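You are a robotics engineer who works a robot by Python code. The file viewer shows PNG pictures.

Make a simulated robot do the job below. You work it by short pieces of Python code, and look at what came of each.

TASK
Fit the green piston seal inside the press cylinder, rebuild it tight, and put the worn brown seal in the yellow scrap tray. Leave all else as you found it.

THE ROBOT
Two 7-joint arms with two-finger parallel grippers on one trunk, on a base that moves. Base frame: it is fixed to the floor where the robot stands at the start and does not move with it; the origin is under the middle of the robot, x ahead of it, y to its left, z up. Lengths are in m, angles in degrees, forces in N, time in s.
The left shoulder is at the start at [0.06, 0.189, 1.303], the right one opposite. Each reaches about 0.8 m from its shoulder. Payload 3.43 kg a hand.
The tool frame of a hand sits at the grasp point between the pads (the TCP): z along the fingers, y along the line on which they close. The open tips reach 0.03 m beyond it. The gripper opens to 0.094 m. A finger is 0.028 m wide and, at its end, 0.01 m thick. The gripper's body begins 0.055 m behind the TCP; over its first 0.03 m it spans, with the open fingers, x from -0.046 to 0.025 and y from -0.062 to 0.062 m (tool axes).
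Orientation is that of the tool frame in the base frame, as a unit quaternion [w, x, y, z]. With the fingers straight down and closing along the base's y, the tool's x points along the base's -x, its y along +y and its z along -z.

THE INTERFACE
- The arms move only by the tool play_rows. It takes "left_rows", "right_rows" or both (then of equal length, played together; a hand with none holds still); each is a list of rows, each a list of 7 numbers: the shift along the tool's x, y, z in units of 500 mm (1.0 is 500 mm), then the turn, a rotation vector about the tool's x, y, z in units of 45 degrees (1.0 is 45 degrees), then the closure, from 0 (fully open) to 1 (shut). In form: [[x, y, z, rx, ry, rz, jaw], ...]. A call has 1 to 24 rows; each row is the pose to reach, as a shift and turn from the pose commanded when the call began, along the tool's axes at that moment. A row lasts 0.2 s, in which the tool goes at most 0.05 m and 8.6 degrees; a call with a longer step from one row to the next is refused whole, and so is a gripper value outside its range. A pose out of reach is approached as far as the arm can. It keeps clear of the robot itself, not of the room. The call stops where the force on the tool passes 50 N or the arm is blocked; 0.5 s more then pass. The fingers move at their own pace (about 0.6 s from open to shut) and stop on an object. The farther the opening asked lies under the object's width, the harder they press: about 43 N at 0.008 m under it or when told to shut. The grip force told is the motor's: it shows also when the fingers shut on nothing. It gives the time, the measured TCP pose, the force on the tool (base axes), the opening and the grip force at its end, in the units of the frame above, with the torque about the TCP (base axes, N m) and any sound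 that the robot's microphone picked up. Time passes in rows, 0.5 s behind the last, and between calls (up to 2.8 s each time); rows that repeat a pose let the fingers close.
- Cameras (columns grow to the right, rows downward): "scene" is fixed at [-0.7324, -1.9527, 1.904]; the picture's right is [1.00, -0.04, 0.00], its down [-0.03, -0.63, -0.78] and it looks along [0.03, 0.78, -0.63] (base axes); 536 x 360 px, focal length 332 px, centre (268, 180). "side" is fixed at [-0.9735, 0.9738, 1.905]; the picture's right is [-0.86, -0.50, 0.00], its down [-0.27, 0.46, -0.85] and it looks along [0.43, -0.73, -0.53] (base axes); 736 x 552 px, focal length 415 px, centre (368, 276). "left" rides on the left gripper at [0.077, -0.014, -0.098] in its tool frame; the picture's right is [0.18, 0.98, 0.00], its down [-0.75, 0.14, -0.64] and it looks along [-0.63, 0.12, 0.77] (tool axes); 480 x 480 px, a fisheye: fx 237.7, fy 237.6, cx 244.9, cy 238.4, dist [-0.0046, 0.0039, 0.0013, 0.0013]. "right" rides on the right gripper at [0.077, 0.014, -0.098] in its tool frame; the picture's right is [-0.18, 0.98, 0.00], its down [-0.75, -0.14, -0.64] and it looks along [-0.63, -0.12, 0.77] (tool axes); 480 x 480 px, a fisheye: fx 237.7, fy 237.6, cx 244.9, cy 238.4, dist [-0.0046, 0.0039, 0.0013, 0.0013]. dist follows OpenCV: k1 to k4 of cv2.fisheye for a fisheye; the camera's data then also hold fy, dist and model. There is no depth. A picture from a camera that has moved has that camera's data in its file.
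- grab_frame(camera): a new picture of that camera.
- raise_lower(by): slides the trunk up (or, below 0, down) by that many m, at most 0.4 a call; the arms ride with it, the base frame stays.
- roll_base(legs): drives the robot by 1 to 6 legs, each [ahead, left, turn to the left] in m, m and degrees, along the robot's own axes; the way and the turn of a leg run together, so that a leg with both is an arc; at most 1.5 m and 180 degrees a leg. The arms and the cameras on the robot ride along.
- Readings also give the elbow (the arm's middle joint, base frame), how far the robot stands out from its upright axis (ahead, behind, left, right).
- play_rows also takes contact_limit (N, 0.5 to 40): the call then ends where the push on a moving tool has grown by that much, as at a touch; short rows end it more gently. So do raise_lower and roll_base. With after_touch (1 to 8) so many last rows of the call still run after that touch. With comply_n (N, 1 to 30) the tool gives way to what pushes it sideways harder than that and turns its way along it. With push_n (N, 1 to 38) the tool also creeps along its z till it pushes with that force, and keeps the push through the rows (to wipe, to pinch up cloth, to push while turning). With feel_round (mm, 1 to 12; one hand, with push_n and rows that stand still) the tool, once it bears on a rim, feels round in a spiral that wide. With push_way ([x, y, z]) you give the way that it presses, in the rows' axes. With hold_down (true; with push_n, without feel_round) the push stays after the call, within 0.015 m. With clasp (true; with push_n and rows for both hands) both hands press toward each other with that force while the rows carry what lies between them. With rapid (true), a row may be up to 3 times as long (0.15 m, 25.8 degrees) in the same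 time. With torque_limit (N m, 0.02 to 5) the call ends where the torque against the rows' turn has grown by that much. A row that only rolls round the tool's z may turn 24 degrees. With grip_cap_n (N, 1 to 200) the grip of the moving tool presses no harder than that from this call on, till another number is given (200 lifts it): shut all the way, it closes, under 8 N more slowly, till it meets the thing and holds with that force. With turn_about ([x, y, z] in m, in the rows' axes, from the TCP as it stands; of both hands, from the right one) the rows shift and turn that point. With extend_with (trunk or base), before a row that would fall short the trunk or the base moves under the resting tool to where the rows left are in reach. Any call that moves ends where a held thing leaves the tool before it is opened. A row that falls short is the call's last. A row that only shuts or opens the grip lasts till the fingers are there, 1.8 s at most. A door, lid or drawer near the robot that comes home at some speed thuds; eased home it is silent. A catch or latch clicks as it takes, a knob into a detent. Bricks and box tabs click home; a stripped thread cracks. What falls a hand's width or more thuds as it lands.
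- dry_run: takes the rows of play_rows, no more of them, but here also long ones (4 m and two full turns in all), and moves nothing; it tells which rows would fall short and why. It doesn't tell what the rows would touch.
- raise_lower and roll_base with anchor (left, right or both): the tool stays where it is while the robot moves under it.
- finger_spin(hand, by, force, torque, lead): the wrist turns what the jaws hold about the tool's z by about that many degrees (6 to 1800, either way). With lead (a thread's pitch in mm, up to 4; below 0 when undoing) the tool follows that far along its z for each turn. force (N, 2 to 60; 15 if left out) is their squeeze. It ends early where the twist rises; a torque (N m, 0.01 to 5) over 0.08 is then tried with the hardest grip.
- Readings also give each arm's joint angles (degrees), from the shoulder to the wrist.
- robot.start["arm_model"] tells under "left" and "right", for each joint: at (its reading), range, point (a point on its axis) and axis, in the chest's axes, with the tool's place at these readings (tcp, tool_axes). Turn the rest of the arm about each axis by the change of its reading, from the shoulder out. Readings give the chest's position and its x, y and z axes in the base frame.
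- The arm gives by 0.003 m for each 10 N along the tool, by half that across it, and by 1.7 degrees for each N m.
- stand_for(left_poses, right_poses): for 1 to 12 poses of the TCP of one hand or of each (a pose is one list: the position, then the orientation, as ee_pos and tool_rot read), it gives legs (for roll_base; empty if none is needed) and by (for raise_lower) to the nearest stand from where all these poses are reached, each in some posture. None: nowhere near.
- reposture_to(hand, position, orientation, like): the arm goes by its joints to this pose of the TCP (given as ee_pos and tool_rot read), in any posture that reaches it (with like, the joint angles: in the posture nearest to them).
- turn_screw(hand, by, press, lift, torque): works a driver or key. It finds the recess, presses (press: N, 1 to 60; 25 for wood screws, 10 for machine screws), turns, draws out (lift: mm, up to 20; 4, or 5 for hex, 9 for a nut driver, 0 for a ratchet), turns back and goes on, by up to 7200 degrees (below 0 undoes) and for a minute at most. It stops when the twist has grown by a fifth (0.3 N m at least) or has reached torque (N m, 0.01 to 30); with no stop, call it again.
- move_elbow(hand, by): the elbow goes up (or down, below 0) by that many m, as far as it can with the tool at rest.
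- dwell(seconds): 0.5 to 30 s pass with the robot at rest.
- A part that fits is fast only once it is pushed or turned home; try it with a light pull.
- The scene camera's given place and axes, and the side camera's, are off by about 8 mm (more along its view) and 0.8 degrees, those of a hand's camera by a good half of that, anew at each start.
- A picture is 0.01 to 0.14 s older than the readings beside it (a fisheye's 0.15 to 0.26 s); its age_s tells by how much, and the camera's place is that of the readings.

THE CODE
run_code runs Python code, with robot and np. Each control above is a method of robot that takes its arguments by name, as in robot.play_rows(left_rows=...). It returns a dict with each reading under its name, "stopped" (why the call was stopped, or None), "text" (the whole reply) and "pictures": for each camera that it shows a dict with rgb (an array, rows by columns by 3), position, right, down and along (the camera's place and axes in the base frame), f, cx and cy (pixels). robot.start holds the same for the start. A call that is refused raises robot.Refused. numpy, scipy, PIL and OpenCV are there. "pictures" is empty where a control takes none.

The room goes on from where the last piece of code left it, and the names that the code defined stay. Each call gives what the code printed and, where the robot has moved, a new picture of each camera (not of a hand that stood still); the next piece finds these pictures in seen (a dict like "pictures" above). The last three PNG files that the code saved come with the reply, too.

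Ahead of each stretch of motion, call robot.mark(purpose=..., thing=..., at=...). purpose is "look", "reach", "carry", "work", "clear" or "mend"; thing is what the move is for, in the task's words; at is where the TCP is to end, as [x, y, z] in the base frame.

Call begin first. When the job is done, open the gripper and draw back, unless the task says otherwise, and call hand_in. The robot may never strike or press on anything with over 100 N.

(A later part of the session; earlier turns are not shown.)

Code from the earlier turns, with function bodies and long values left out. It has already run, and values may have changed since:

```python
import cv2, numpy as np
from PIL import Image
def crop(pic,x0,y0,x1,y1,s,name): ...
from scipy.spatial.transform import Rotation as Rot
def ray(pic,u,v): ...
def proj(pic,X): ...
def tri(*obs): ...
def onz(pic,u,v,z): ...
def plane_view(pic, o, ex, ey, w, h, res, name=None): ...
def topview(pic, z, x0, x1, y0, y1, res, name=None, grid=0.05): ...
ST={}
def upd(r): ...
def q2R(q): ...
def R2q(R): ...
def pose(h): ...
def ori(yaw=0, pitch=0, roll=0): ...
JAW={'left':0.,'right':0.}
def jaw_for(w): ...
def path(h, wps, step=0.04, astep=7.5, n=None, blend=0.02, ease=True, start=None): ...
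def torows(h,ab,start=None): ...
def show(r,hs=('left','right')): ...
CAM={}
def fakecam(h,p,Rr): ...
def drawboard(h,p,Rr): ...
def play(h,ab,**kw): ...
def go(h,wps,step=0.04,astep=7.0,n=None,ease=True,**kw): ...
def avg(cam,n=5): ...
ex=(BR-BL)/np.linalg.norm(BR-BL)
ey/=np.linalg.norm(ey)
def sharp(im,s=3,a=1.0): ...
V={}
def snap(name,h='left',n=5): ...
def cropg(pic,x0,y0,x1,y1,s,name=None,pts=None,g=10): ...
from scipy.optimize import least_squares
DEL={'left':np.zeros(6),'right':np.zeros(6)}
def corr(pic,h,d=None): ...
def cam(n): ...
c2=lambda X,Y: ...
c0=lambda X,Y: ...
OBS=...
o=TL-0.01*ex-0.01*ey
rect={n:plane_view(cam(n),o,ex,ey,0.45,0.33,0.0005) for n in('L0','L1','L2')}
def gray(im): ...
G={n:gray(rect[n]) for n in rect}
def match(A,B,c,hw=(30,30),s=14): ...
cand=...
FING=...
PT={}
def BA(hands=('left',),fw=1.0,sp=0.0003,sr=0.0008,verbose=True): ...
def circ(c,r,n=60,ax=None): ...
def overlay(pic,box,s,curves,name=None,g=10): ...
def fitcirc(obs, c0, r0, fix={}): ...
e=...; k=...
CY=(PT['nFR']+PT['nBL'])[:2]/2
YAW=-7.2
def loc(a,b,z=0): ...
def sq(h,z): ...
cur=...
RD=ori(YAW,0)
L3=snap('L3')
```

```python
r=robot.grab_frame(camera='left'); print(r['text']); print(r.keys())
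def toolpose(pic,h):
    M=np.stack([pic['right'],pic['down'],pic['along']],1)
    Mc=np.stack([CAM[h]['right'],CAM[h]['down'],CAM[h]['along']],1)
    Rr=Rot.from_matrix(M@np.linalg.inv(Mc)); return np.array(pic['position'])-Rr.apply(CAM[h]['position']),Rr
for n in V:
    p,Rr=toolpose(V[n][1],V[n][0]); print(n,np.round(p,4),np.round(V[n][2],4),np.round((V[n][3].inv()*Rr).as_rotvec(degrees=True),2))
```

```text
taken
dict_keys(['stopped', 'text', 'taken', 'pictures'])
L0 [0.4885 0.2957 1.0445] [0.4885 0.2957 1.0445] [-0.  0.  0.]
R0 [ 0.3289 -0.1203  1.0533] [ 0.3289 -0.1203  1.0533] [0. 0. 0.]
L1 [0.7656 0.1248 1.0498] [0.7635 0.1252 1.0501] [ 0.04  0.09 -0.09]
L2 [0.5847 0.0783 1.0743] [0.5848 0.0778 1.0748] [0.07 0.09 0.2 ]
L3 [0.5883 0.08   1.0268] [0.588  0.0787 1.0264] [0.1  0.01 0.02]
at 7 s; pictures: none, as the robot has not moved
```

```python
tg=[(np.array([0.76542517,0.12463571,1.05039495]),ori(-12,36)),(np.array([0.585,0.078,1.075]),ori(-7,0)),(np.array([0.587,0.0794,1.028]),RD)]
Cp,CR=V['L0'][2],V['L0'][3]
for (tp,tR),n0,n1 in zip(tg,['L0','L1','L2'],['L1','L2','L3']):
    mp,mR=V[n0][2],V[n0][3]
    Cp=Cp+CR.apply(mR.inv().apply(tp-mp));CR=CR*(mR.inv()*tR)
    p,Rr=toolpose(V[n1][1],'left')
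    print(n1,np.round(Cp,4),np.round((p-Cp)*1000,1),np.round((Rr*CR.inv()).as_rotvec(degrees=True),2))
CMD={'left':(Cp,CR),'right':(V['R0'][2],V['R0'][3])}
c3=lambda X,Y:(170+X/6-0.5,110+Y/6-0.5)
OBS['nFR']['L3']=c3(246,163);OBS['nFL']['L3']=c3(773,258);OBS['nBL']['L3']=c3(649,678);OBS['yel']['L3']=c3(514,227)
def blob(pic,uv,rad=4,dark=True):
    g=cv2.cvtColor(pic['rgb'],cv2.COLOR_RGB2GRAY).astype(float);u,v=uv
    for it in range(4):
        iu,iv=int(round(u)),int(round(v));yy,xx=np.mgrid[iv-rad-1:iv+rad+2,iu-rad-1:iu+rad+2];w=g[iv-rad-1:iv+rad+2,iu-rad-1:iu+rad+2]
        m=np.hypot(xx-u,yy-v)<=rad
        if not dark: w=-w
        hi=np.percentile(w[m],80);lo=w[m].min();ww=np.clip((hi-0.25*(hi-lo)-w)/(0.5*(hi-lo)),0,1)*m
        u=(ww*xx).sum()/ww.sum();v=(ww*yy).sum()/ww.sum()
    return (u,v)
OBS['h1']={'L2':c2(850,642)};OBS['h1']['L3']=None
del OBS['h1']
for kk in('h2','h3'):
    for n in('L0','L2','L3'):
        g=OBS[kk].get(n) or proj(cam(n),PT[kk]); b=blob(V[n][1],g); print(kk,n,np.round(g,1),np.round(b,1)); OBS[kk][n]=b
rect['L3']=plane_view(cam('L3'),o,ex,ey,0.45,0.33,0.0005)
for kk in('red','blue','seal','bR','bL'): print(kk,proj(cam('L3'),PT[kk]))
cropg(L3,120,40,320,120,6,'a.png');
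```

```text
L1 [0.7654 0.1246 1.0504] [ 0.2  0.2 -0.6] [0.1  0.5  0.14]
L2 [0.5867 0.0778 1.0742] [-2.   0.5  0.1] [0.09 0.14 0.01]
L3 [0.5889 0.0793 1.0274] [-0.6  0.7 -0.7] [0.07 0.3  0.16]
h2 L0 [180.  234.6] [180.1 234.7]
h2 L2 [318.5 192.1] [318.4 192.3]
h2 L3 [325.  206.6] [325.3 205.8]
h3 L0 [198.5 239. ] [198.8 239.3]
h3 L2 [335.9 195.9] [335.9 196.2]
h3 L3 [343.8 210.5] [344.3 209.9]
red [238.8444644   92.65196156]
blue [270.54294558  98.36542536]
seal [148.76302259  65.96925981]
bR [215.85914161  75.45461984]
bL [295.82138263  89.33243477]
at 7 s; pictures: a.png
```

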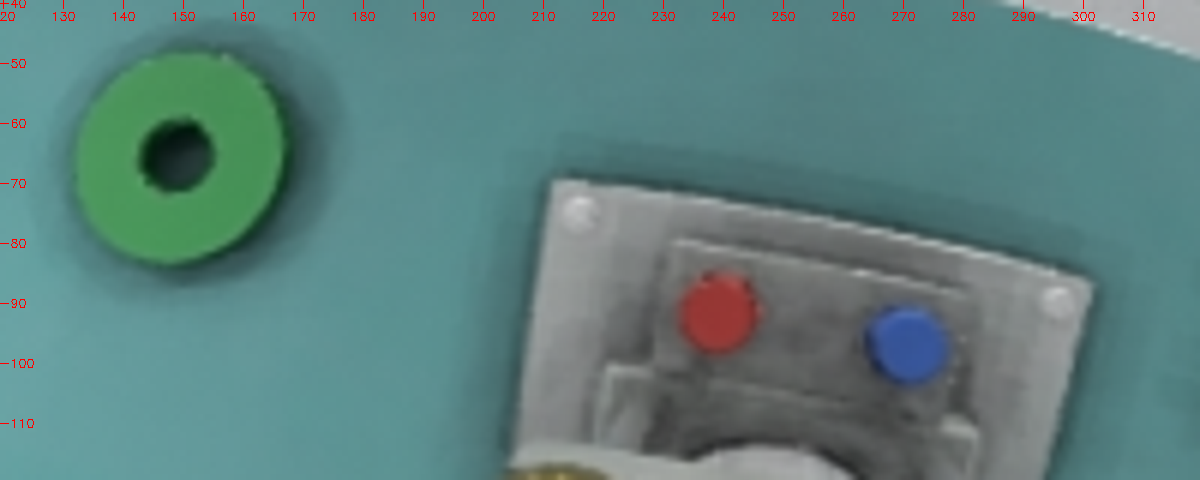

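```python
c4=lambda X,Y:(120+X/6-0.5,40+Y/6-0.5)
for kk,xy in dict(red=(720,315),blue=(910,348),seal=(176,155),bR=(580,213),bL=(1058,301)).items(): OBS[kk]['L3']=c4(*xy)
s=BA(sp=0.0004,sr=0.0017)
CY=(PT['nFR']+PT['nBL'])[:2]/2; print(CY, np.degrees(np.arctan2(*(PT['nBL']-PT['nFL'])[1::-1])),np.degrees(np.arctan2(*(PT['nFL']-PT['nFR'])[1::-1]))-90)
def play(h,ab,**kw):
    r=None
    for i in range(0,len(ab),24):
        part=ab[i:i+24]
        r=upd(robot.play_rows(**{h+'_rows':torows(h,part,CMD[h])},**kw)); JAW[h]=part[-1][2]; CMD[h]=(part[-1][0],part[-1][1])
        if r['stopped'] or any(k_ in kw for k_ in('push_n','comply_n','feel_round')): CMD[h]=pose(h)
        if r['stopped']: break
    return r
SKIP=('time_s','left_','right_','trunk travel','robot x','stands out','chest ','left joints allow','right joints allow')
def show(r,hs=('left','right')):
    for h in hs:
        p,R=pose(h); y=R.apply([0,1,0])
        print(h,'pos',np.round(p,4),'z',np.round(R.apply([0,0,1]),3),'yaw %.1f'%np.degrees(np.arctan2(-y[0],y[1])),'F',ST[h+'_wrist_force'],'T',ST[h+'_wrist_torque'],'w',ST[h+'_gripper_width'],'ff',ST[h+'_finger_force'],'q',ST[h+'_joint angles'])
    print('  t',ST.get('time_s'),'|',' ; '.join(l for l in r['text'].split('\n') if l and not l.startswith(SKIP)))
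def go(h,wps,step=0.04,astep=7.0,n=None,ease=True,**kw):
    r=play(h,path(h,wps,step=step,astep=astep,n=n,ease=ease,start=CMD[h]),**kw); show(r,(h,)); return r
def grip(h,j,n=1,**kw):
    r=play(h,[(CMD[h][0],CMD[h][1],j)]*n,**kw); show(r,(h,)); return r
def rel(h,d,**kw): return go(h,[(CMD[h][0]+np.array(d),)],**kw)
```

```text
left [ 0.21 -0.03  2.43] [ 0.16 -0.36 -0.1 ] sd [0.68 0.79 0.96 4.55 3.48 3.02]
rms 0.5496320937015036
nFR [0.5547 0.0536 0.9692]
nFL [0.5621 0.113  0.9699]
nBL [0.6216 0.1058 0.9701]
yel [0.5596 0.0831 0.9741]
bR [0.5148 0.0374 0.8052]
bL [0.5266 0.1388 0.8049]
red [0.533  0.0686 0.8578]
blue [0.538  0.1037 0.8469]
seal [ 0.4959 -0.0509  0.8056]
h2 [0.6977 0.2122 0.8096]
h3 [0.702  0.2478 0.8098]
[0.58814162 0.07969578] -6.858820483800187 -7.0716961507935565
at 7 s; pictures: none, as the robot has not moved
```

```python
robot.mark(purpose='work',thing='black knob of the press cylinder',at=[0.5875,0.0794,1.04])
r=play('left',[(np.array([0.5880,0.0790,1.0280]),CMD['left'][1],1.0)]*3,grip_cap_n=30); show(r,('left',))
```

```text
left pos [0.5872 0.0795 1.0271] z [ 0.002 -0.    -1.   ] yaw -7.3 F [-0.6, 0.2, -1.0] T [0.01, 0.14, 0.03] w 0.0333 ff 18.3 q [-11.9, 64.4, 9.6, 56.0, -0.1, 49.7, 4.6]
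  t 7.7 |
at 8 s; pictures: scene, left, side
```

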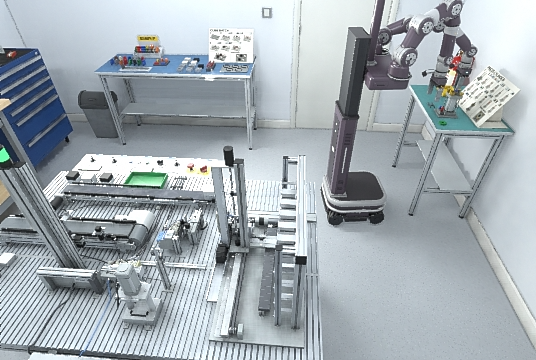

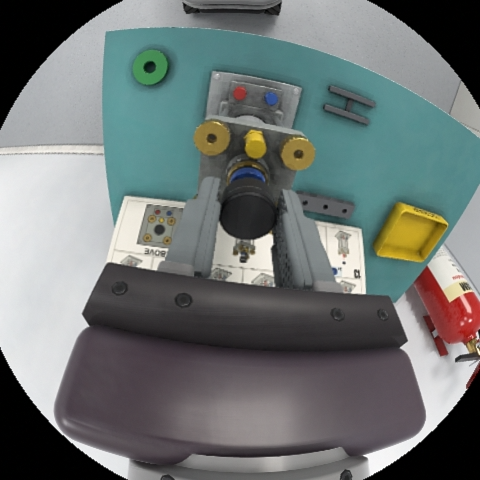

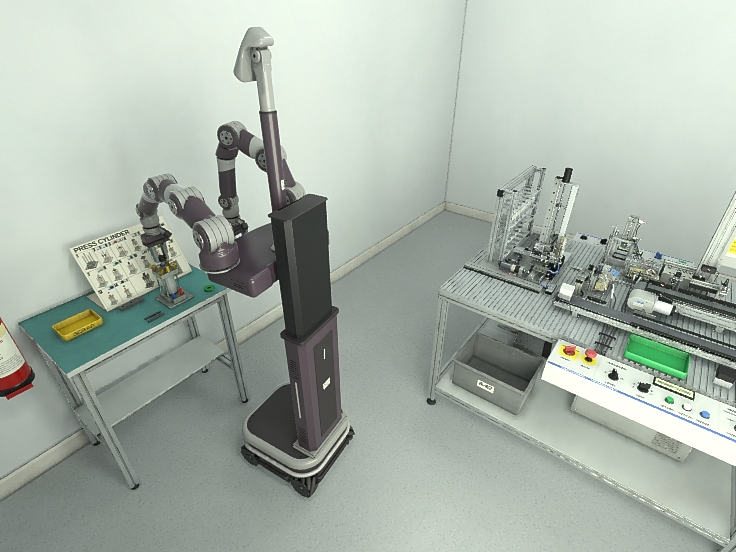

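```python
r=rel('left',[0,0,0.014],n=5,ease=False,contact_limit=10)
a=snap('L4',n=3)
cropg(a,170,110,330,270,6,'a.png');
```

```text
left pos [0.587  0.0794 1.0424] z [ 0.  0. -1.] yaw -7.3 F [-0.3, -0.1, 0.2] T [0.0, 0.0, 0.01] w 0.033 ff 25.3 q [-11.9, 62.8, 9.3, 56.7, 0.0, 51.1, 4.6]
  t 9.1 | heard: pop
at 9 s; pictures: scene, left, side, a.png
```

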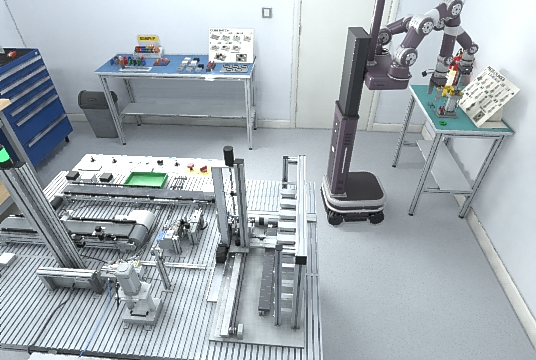

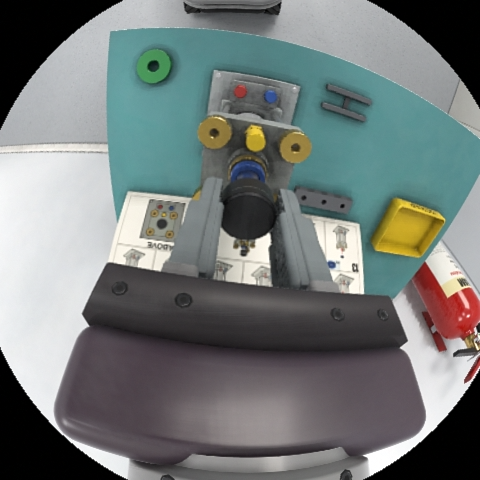

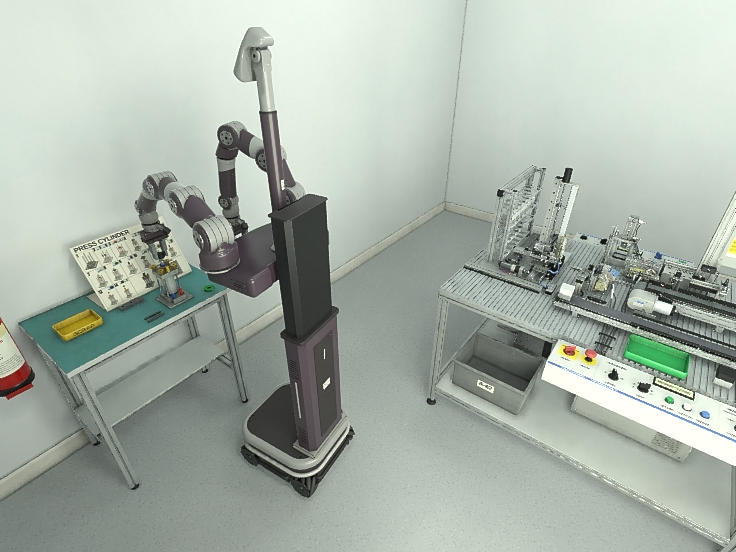

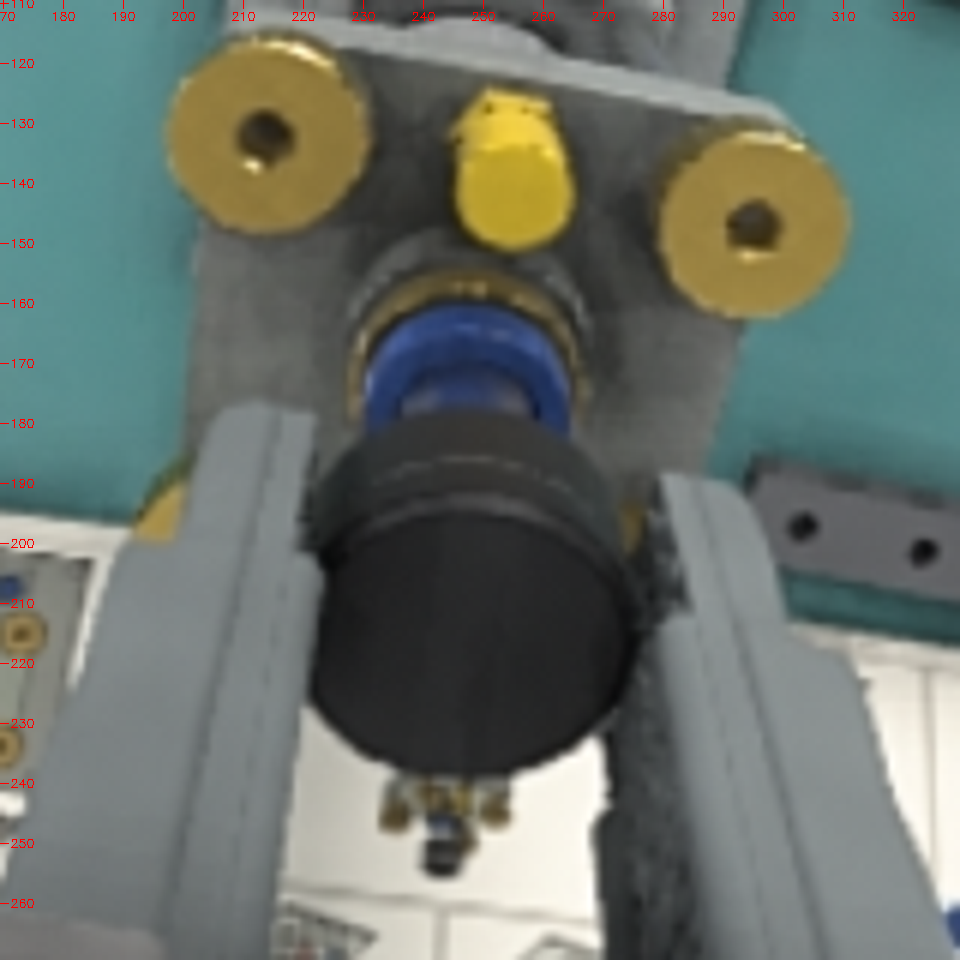

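```python
YAW=-7.0; RD=ori(YAW,0)
KN=loc(0.035,0.155,0.845); print(KN)
robot.mark(purpose='carry',thing='black knob of the press cylinder',at=[KN[0],KN[1],0.83])
r=go('left',[([0.588,0.079,1.06],RD),(loc(0.01,0.05,1.06),),(loc(0.03,0.135,1.0),),(loc(0.035,0.155,0.93),),(KN,)],step=0.035)
a=snap('L5',n=3)
r=rel('left',[0,0,-0.024],n=8,ease=False,contact_limit=3)
```

```text
[0.64177049 0.22927501 0.845     ]
left pos [0.6196 0.1769 1.0244] z [ 0.  0. -1.] yaw -6.9 F [0.5, 0.3, 0.6] T [0.0, -0.01, 0.01] w 0.033 ff 25.9 q [-1.2, 72.5, 3.7, 48.1, 0.0, 55.6, -5.6]
  t 10.6 | left hand out of reach, approached as far as the arm can: row 5 (row 5: joint 6 at its end (1 is at the shoulder); short by 0.021 m and 0.0 degrees)
left pos [0.6182 0.1768 1.0009] z [ 0.  0. -1.] yaw -6.9 F [-0.5, 0.6, -0.5] T [-0.01, -0.01, 0.03] w 0.033 ff 25.5 q [-1.3, 78.7, -2.0, 49.9, 0.0, 53.3, -5.6]
  t 12.7 |
at 13 s; pictures: scene, left, side
```

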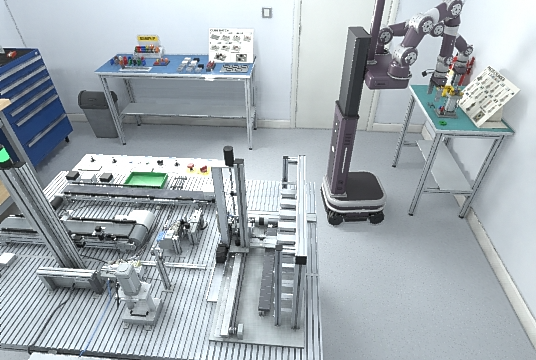

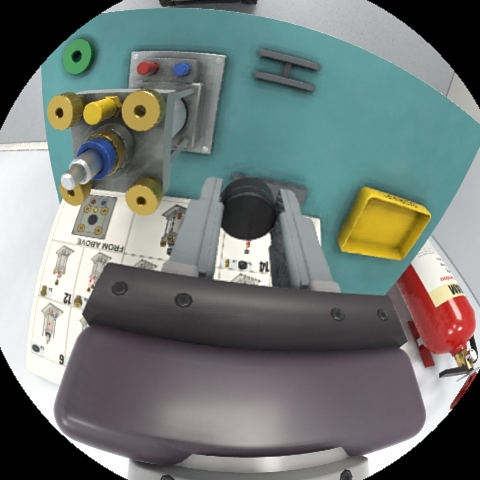

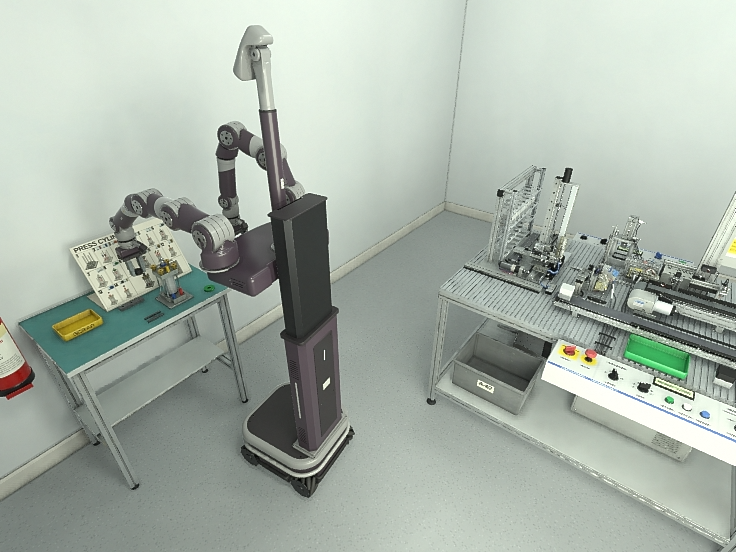

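```python
a=snap('L6',n=3)
ims=[]
for z in(0.0,0.2):
    ims.append(np.hstack([topview(cam('R0'),z,0.0,0.7,-0.35,0.35,0.0012,grid=0.1),topview(cam('L0'),z,0.0,0.7,-0.35,0.35,0.0012,grid=0.1)]))
Image.fromarray(np.vstack(ims)).save('a.png')
print(robot.stand_for(left_poses=[[*loc(0.09,0.11,0.86),*R2q(RD)],[*loc(0,0,1.17),*R2q(RD)],[*loc(0.035,0.28,0.83),*R2q(RD)]])['text'])
overlay(cam('L6'),(40,80,220,220),6,[circ(loc(0,0,0.976),0.012),circ(loc(0,0,0.966),0.015),circ(loc(0,0,0.995),0.007),circ(loc(0,0,1.008),0.005)],'b.png');
```

```text
legs: [[0.15, 0.0, 0.0], [0.0, 0.0, -15.0]]
by: -0.1
at 13 s; pictures: scene, side, a.png, b.png
```

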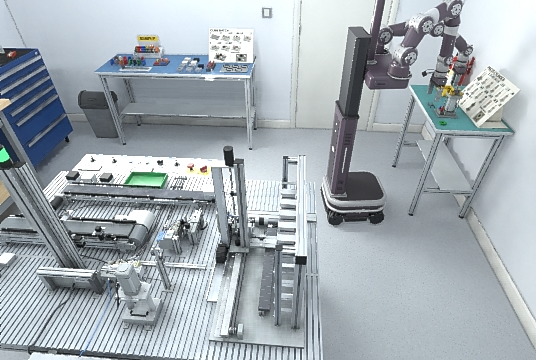

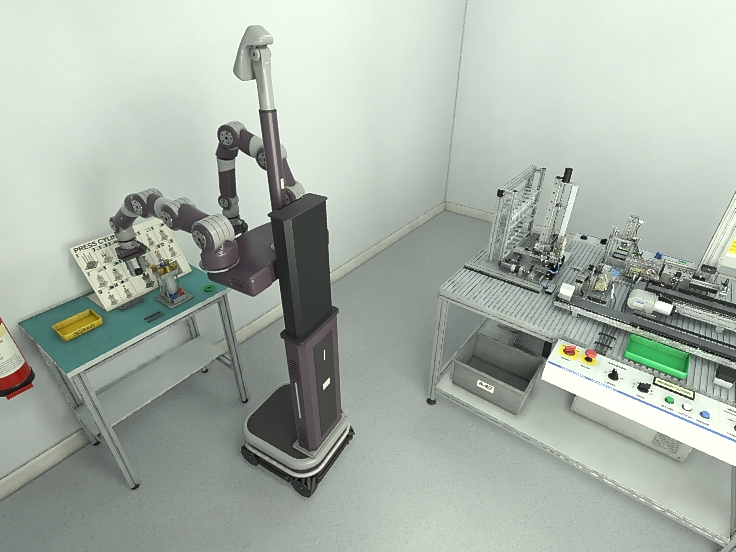

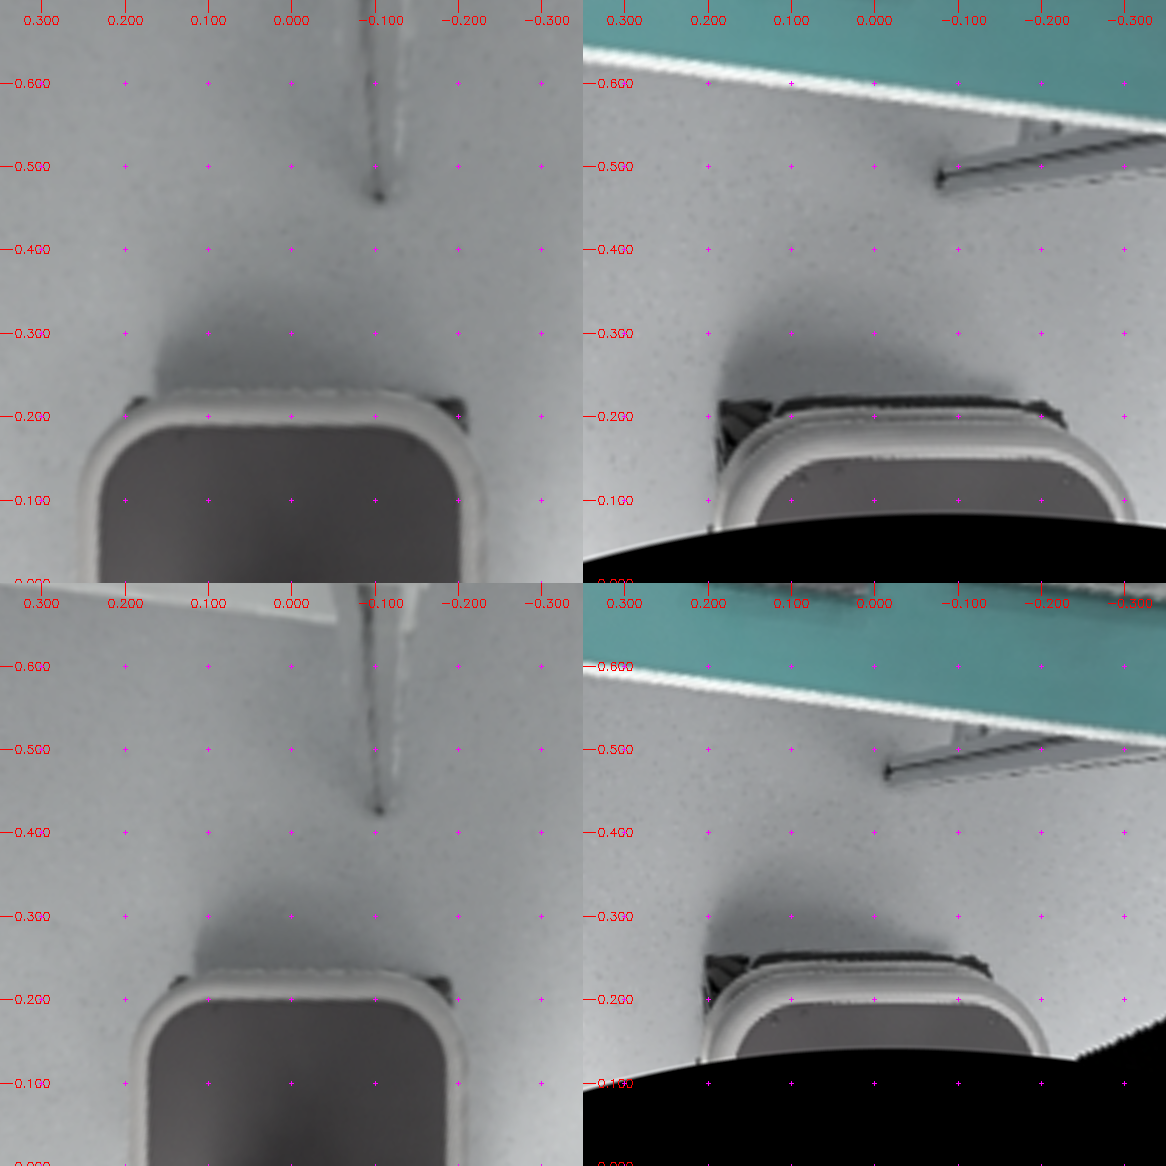

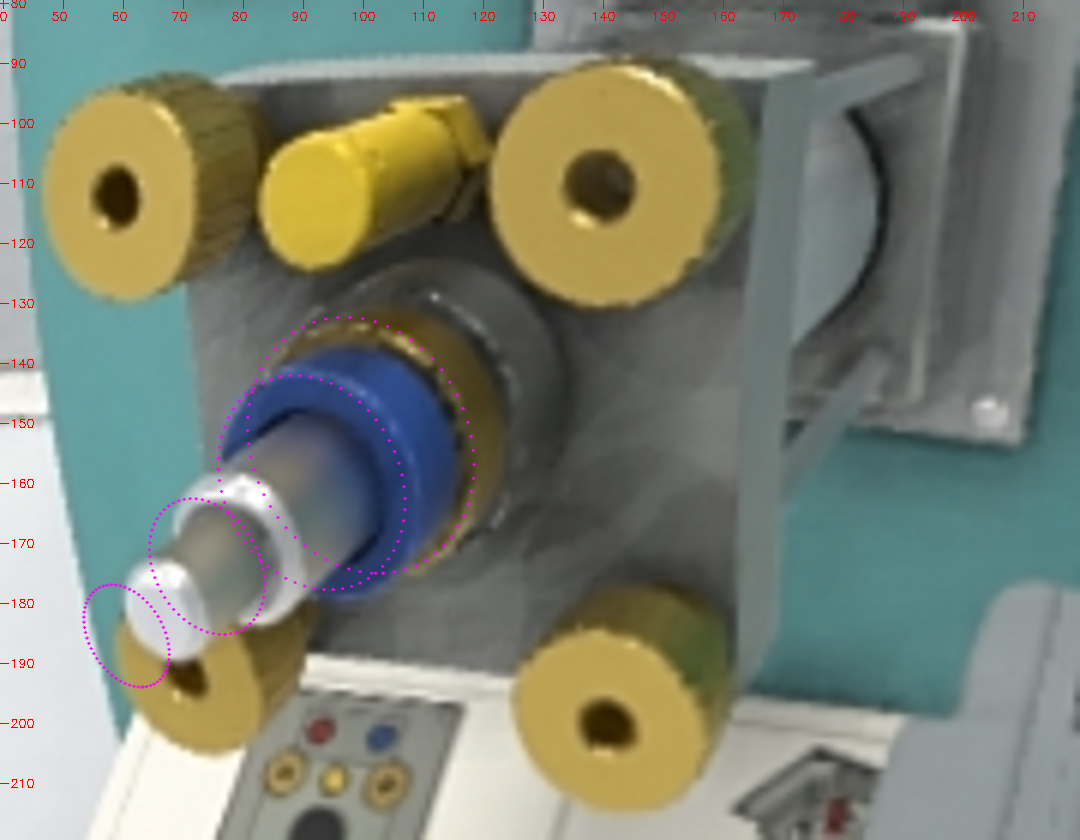

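```python
robot.mark(purpose='carry',thing='black knob of the press cylinder',at=[KN[0],KN[1],0.83])
r=upd(robot.roll_base(legs=[[0.15,0,0]],anchor='left')); show(r); print(ST['robot x, y, heading'],ST['chest position'],ST['trunk travel left (down, up)'])
a=snap('L7',n=3);b=snap('R1','right',n=5)
CMD['left']=toolpose(a,'left');CMD['right']=toolpose(b,'right')
nuts=[circ(loc(a_,b_,0.970),0.012) for a_ in(-.03,.03) for b_ in(-.03,.03)]
overlay(cam('L7'),(40,80,220,220),6,nuts,'a.png');
overlay(cam('R1'),(300,100,480,300),5,nuts,'b.png');
```

```text
left pos [0.6159 0.1767 1.0027] z [ 0.002 -0.    -1.   ] yaw -6.9 F [0.2, 0.0, -0.9] T [0.0, 0.05, 0.0] w 0.033 ff 25.0 q [-1.8, 47.9, 17.6, 93.6, 0.0, 20.8, -5.1]
right pos [ 0.477  -0.1198  1.0522] z [-0.002 -0.    -1.   ] yaw 0.1 F [1.3, 0.4, 0.2] T [-0.03, 0.01, 0.0] w 0.094 ff 0.1 q [-14.3, 19.9, 34.1, 117.9, -0.2, 8.1, 14.5]
  t 16.3 | 
[0.1471, -0.0013, 0.2] [0.1503, -0.0005, 1.307] [-0.879, 0.111]
at 16 s; pictures: scene, right, side, a.png, b.png
```

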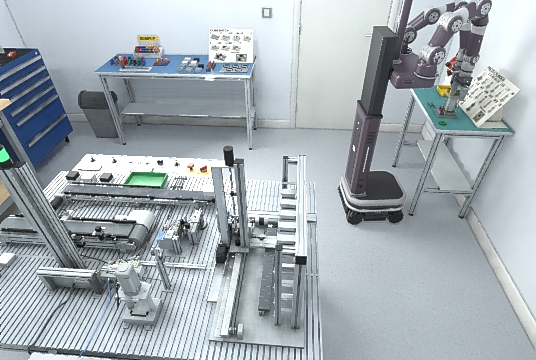

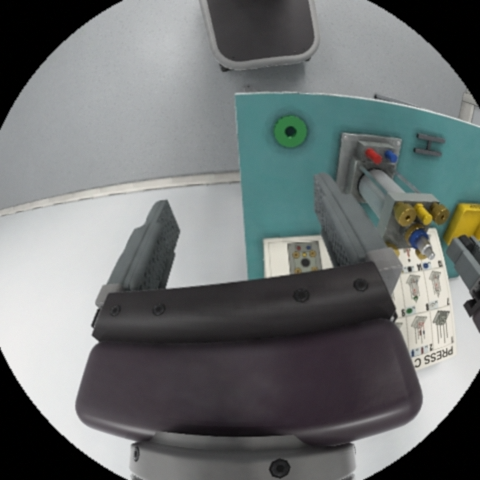

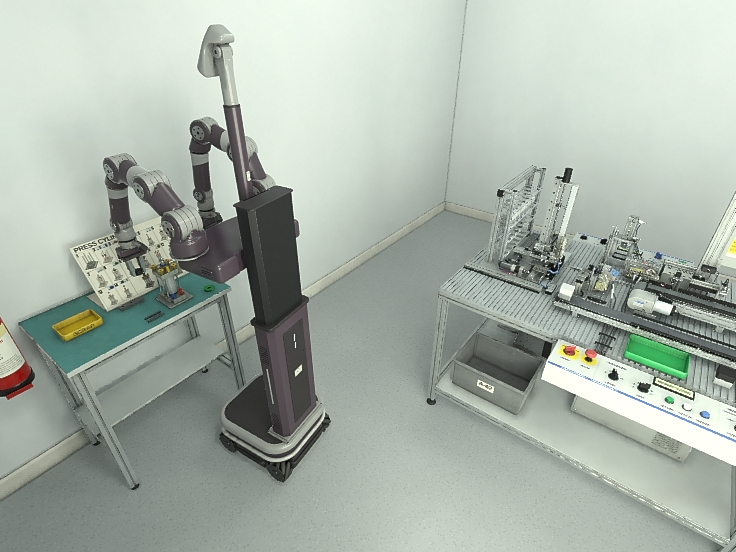

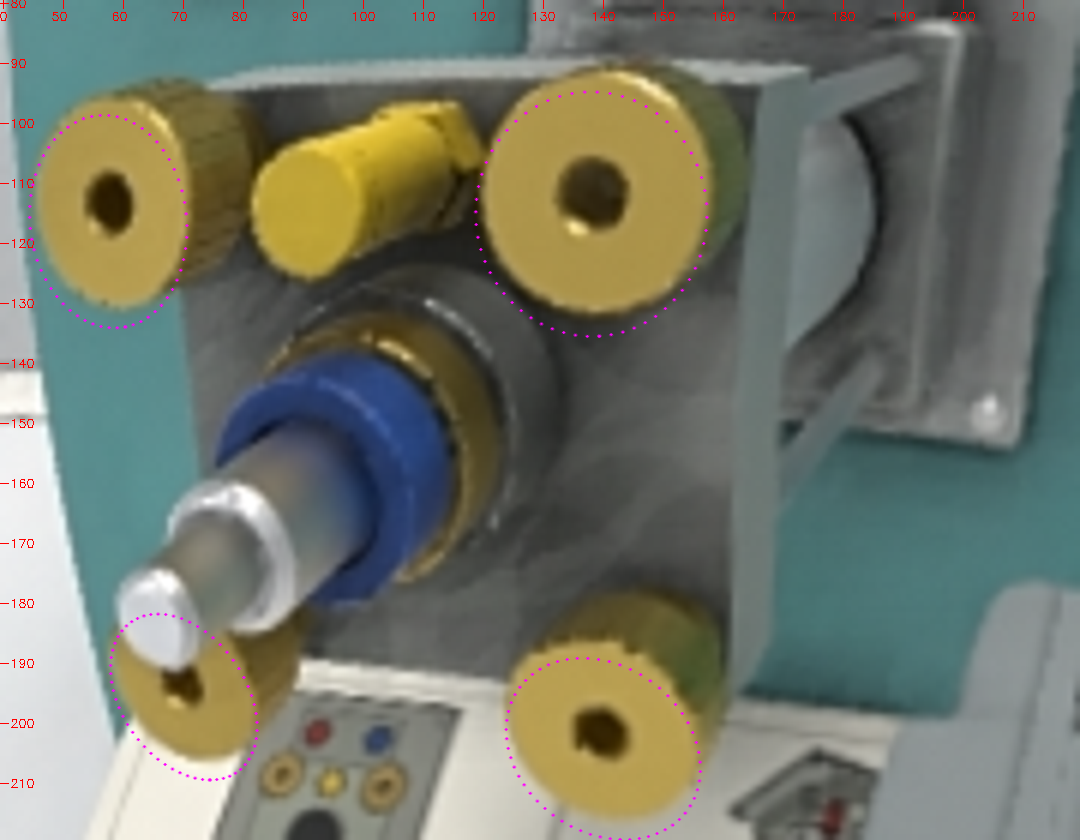

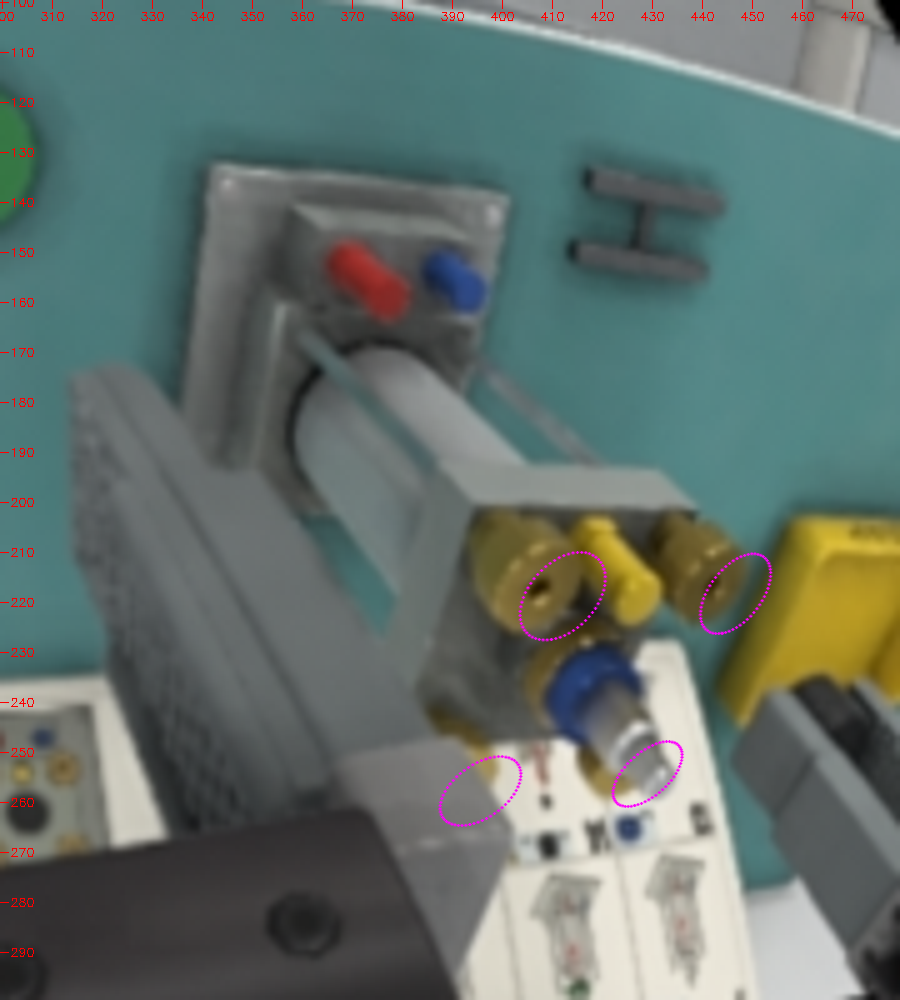

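```python
KN=loc(0.03,0.155,0.845)
r=go('left',[(loc(0.025,0.14,0.97),RD),(loc(0.03,0.155,0.91),),(KN,)],step=0.035)
a=snap('L8',n=3)
if not r['stopped']:
    r=rel('left',[0,0,-0.024],n=8,ease=False,contact_limit=3)
```

```text
left pos [0.6375 0.2295 0.8463] z [ 0.006  0.002 -1.   ] yaw -7.3 F [0.8, -0.1, -0.8] T [0.02, 0.01, 0.01] w 0.033 ff 25.4 q [5.2, 76.9, 16.4, 68.7, -0.6, 17.7, -12.0]
  t 18.2 | 
left pos [0.6378 0.231  0.8322] z [ 0.004  0.002 -1.   ] yaw -7.3 F [0.1, -0.1, 0.7] T [0.02, -0.01, 0.02] w 0.033 ff 25.0 q [5.4, 79.8, 16.0, 66.2, -0.5, 17.7, -12.3]
  t 20.0 | stopped in row 7 (left hand): the force on the tool changed by as much as was asked; the commanded pose now lies on the row's line, as far along as the tool got
at 20 s; pictures: scene, left, side
```

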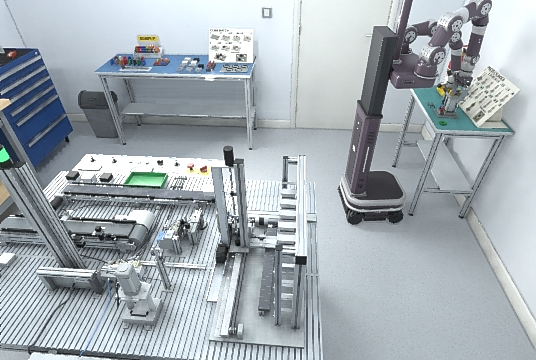

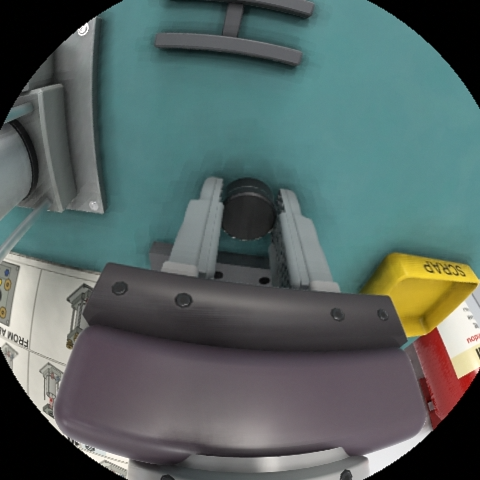

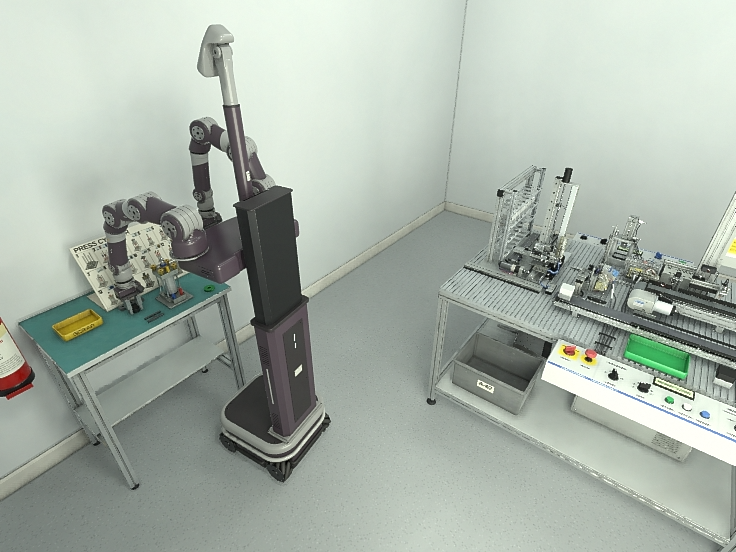

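```python
CMD['left']=(np.array([KN[0],KN[1],0.832]),RD)
a=snap('L9',n=3)
ims=[cropg(V['L2'][1],70,160,190,300,5),cropg(V['L3'][1],110,160,230,300,5),cropg(V['L9'][1],125,160,245,300,5)]
Image.fromarray(np.hstack(ims)).save('a.png')
ims=[cropg(V['L2'][1],300,170,420,310,5),cropg(V['L3'][1],265,170,385,310,5),cropg(V['L9'][1],250,170,370,310,5)]
Image.fromarray(np.hstack(ims)).save('b.png')
b=avg('right');cropg(b,90,160,420,320,5,'c.png');
```

```text
at 20 s; pictures: a.png, b.png, c.png
```

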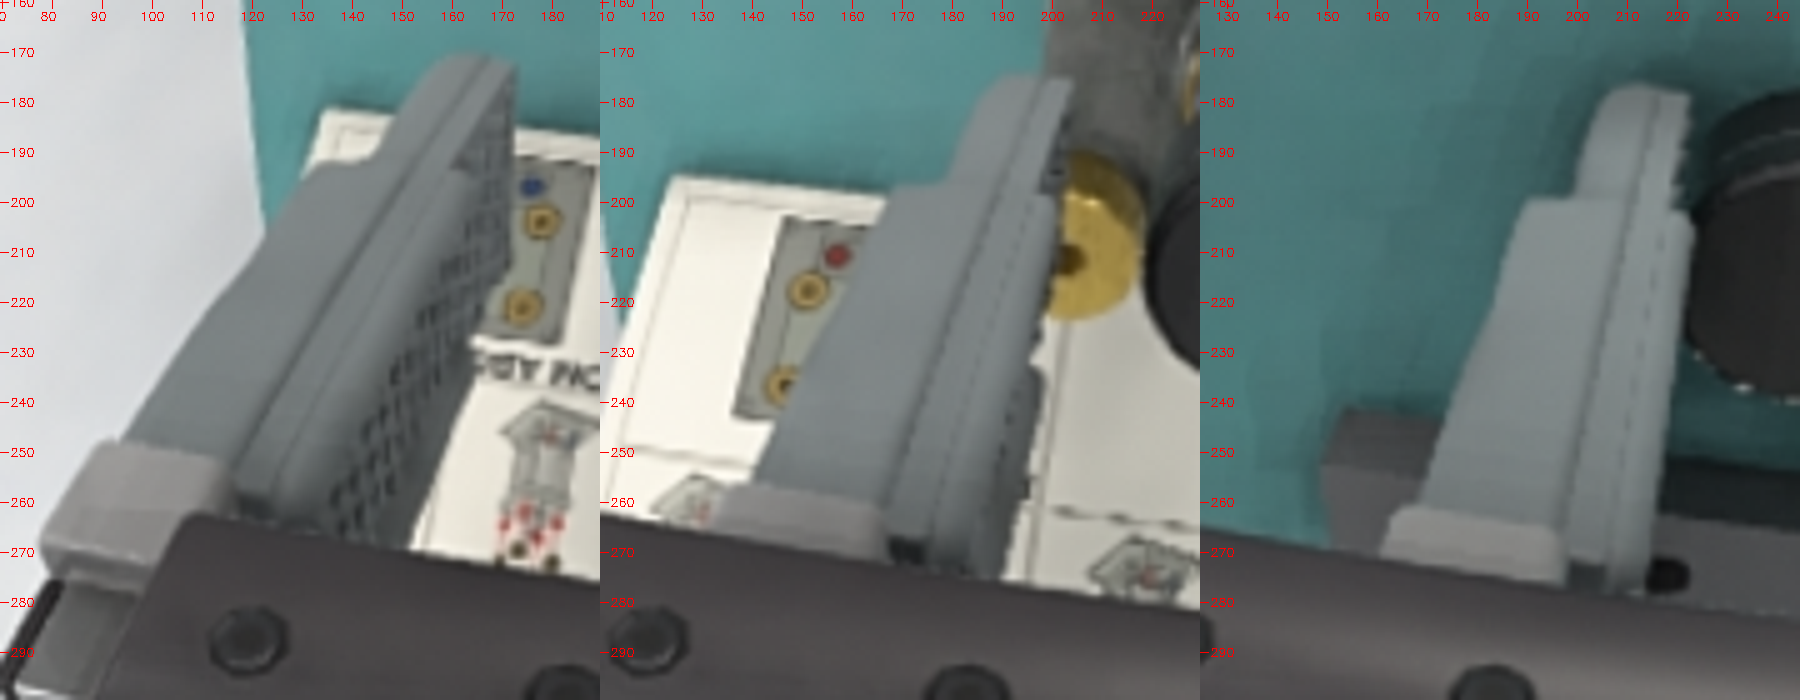

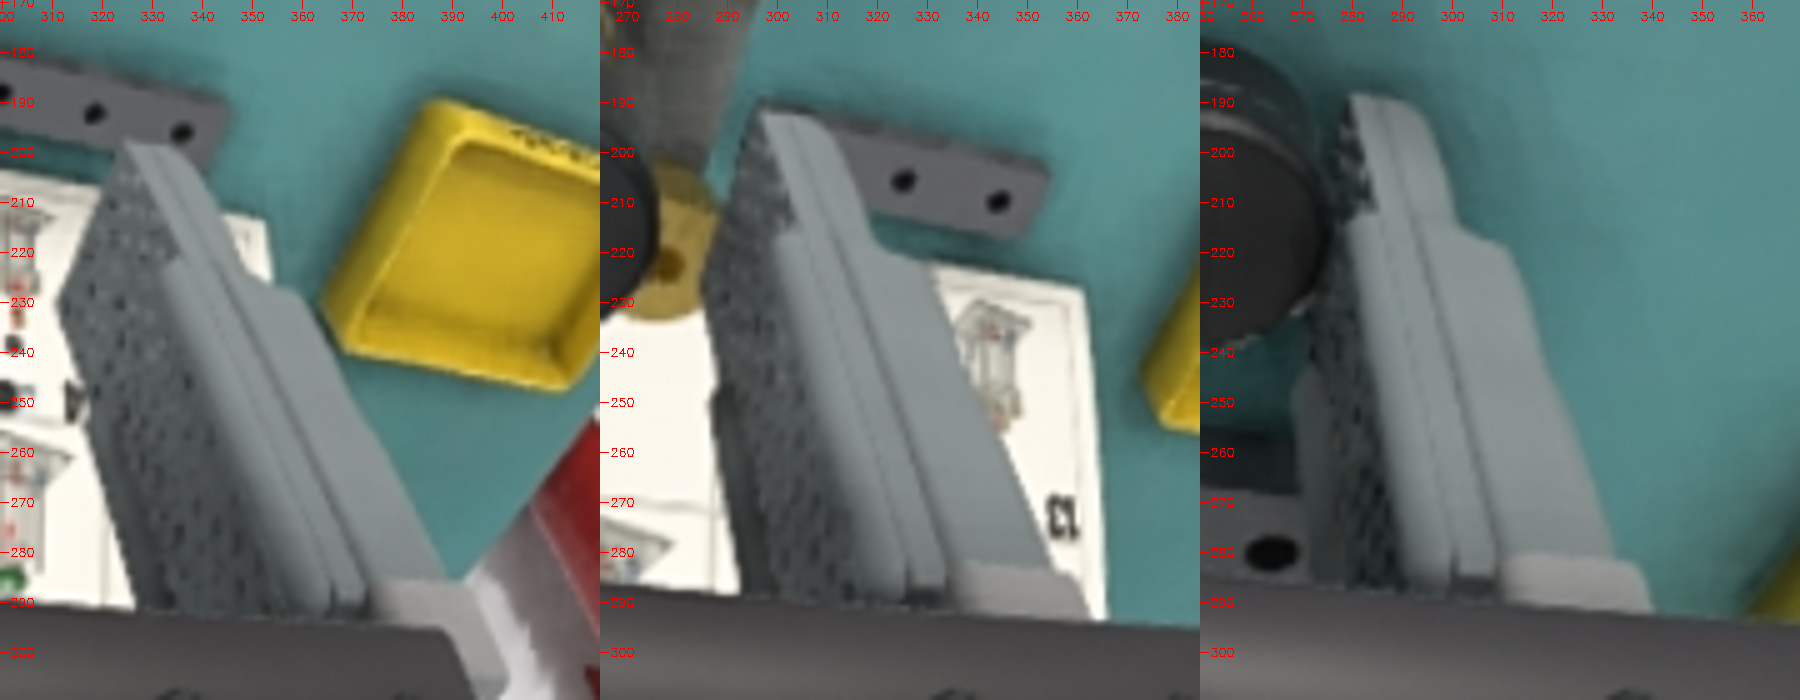

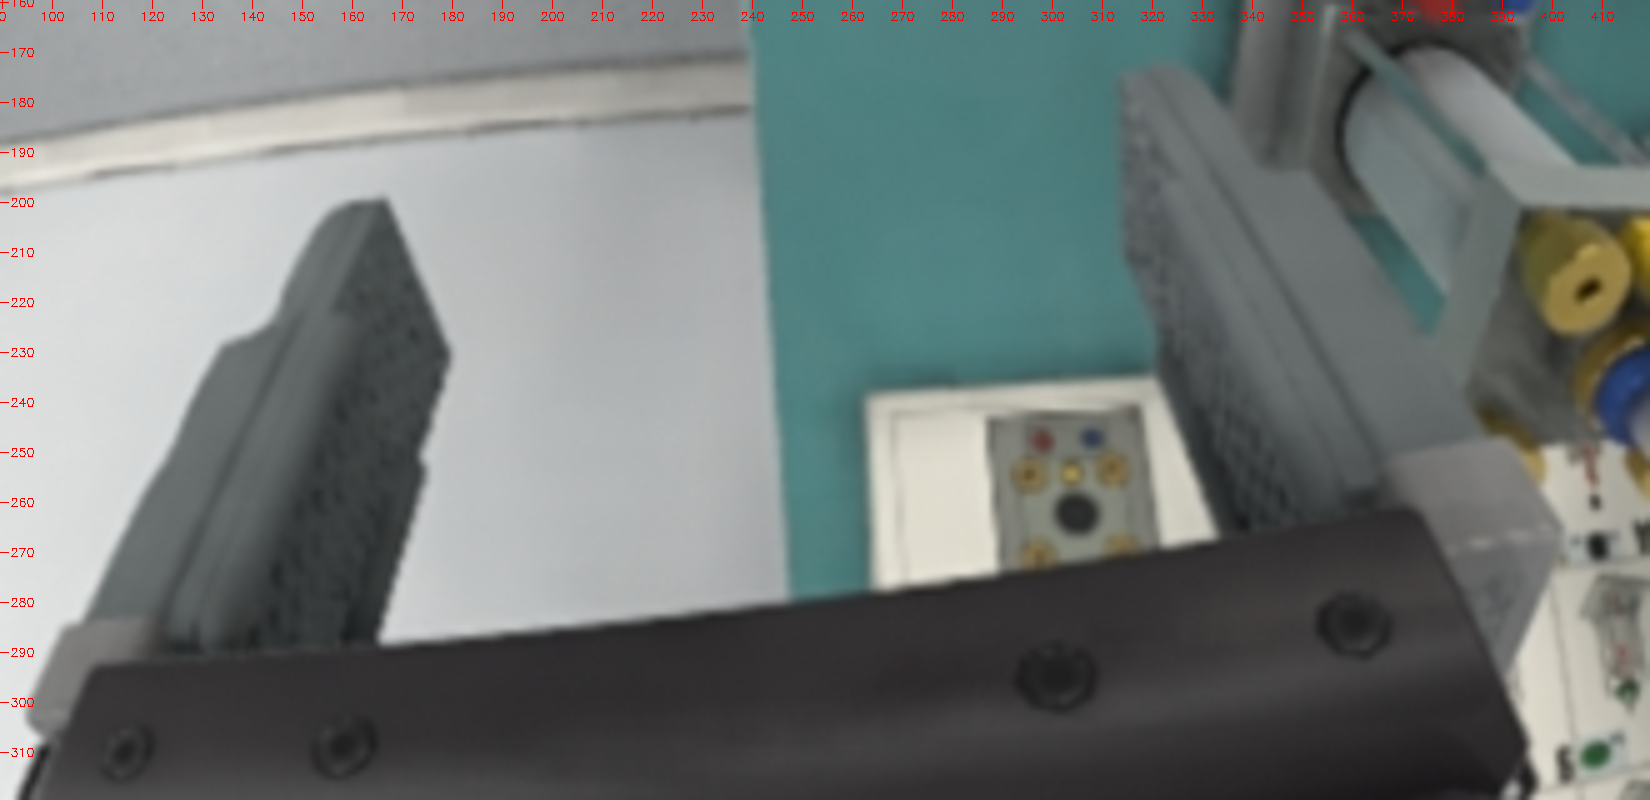

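```python
def tool_ray(h,u,v):
    n=h[0].upper()+'0';o_,d=ray(cam(n),u,v);p,Rr=V[n][2],V[n][3]
    return Rr.inv().apply(o_-p),Rr.inv().apply(d)
def on_tool(h,u,v,ax,val):
    o_,d=tool_ray(h,u,v);return o_+d*(val-o_[ax])/d[ax]
for uv in[(222.5,178.5),(211,176.5),(204,182),(199.5,199),(190,199.5),(181,228),(168.5,261),(163,262),(223,204),(280,188.5),(294,191),(301,214),(311,219),(332.5,281)]:
    print(uv,np.round(on_tool('left',*uv,0,0.014)*1000,1))
c6=lambda X,Y:(40+X/6-0.5,80+Y/6-0.5)
for kk,xy in dict(nFR=(116,198),nFL=(600,186),nBL=(608,726),yel=(313,204)).items(): OBS[kk]['L6']=c6(*xy)
OBS['nBR']={'L6':c6(186,676),'L2':c2(405,628),'L3':c3(200,612)}
for kk,xy in dict(nFR=(110,203),nFL=(593,194),nBL=(602,734),yel=(307,213),nBR=(181,684)).items(): OBS[kk]['L7']=c6(*xy)
OBS['bBL']={'L6':c6(990,411),'L7':c6(989,412)}
for n in('L4','L5','L6','L7','L8','L9'):
    print(n,[(kk,np.round(np.subtract(OBS[kk][n],proj(cam(n),PT[kk])),1)) for kk in OBS if n in OBS[kk] and kk in PT], np.round(toolpose(V[n][1],'left')[0],4))
cur=[circ(PT[kk],0.003) for kk in('h2','h3','bR','bL','red','blue','seal')]
overlay(cam('L7'),(50,20,340,230),5,cur,'a.png');overlay(cam('L8'),(0,0,340,310),4,cur,'b.png');overlay(cam('L6'),(50,20,340,230),5,cur,'c.png');
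```

```text
(222.5, 178.5) [ 14.  -17.   29.2]
(211, 176.5) [ 14.  -23.9  29.6]
(204, 182) [ 14.  -26.8  21.4]
(199.5, 199) [ 14.  -26.2   2.8]
(190, 199.5) [ 14.  -30.7   1.1]
(181, 228) [ 14.  -30.1 -21.5]
(168.5, 261) [ 14.  -30.6 -40.5]
(163, 262) [ 14.  -32.4 -41.4]
(223, 204) [ 14.  -14.4   1.3]
(280, 188.5) [14.  17.5 28.8]
(294, 191) [14.  26.4 29.1]
(301, 214) [14.  25.9  4. ]
(311, 219) [14.  30.9  0.9]
(332.5, 281) [ 14.   31.1 -40.3]
L4 [] [0.5858 0.0783 1.0419]
L5 [] [0.62   0.1775 1.0247]
L6 [('nFR', array([2.2, 0.1])), ('nFL', array([2.4, 0. ])), ('nBL', array([ 1.4, -1.1])), ('yel', array([ 3. , -0.6]))] [0.6197 0.1765 0.9994]
L7 [('nFR', array([ 0.2, -3. ])), ('nFL', array([ 1.1, -3.7])), ('nBL', array([ 0.2, -3. ])), ('yel', array([ 1.2, -3.7]))] [0.6163 0.1773 1.0002]
L8 [] [0.6382 0.2297 0.8461]
L9 [] [0.6379 0.2305 0.8321]
at 20 s; pictures: a.png, b.png, c.png
```

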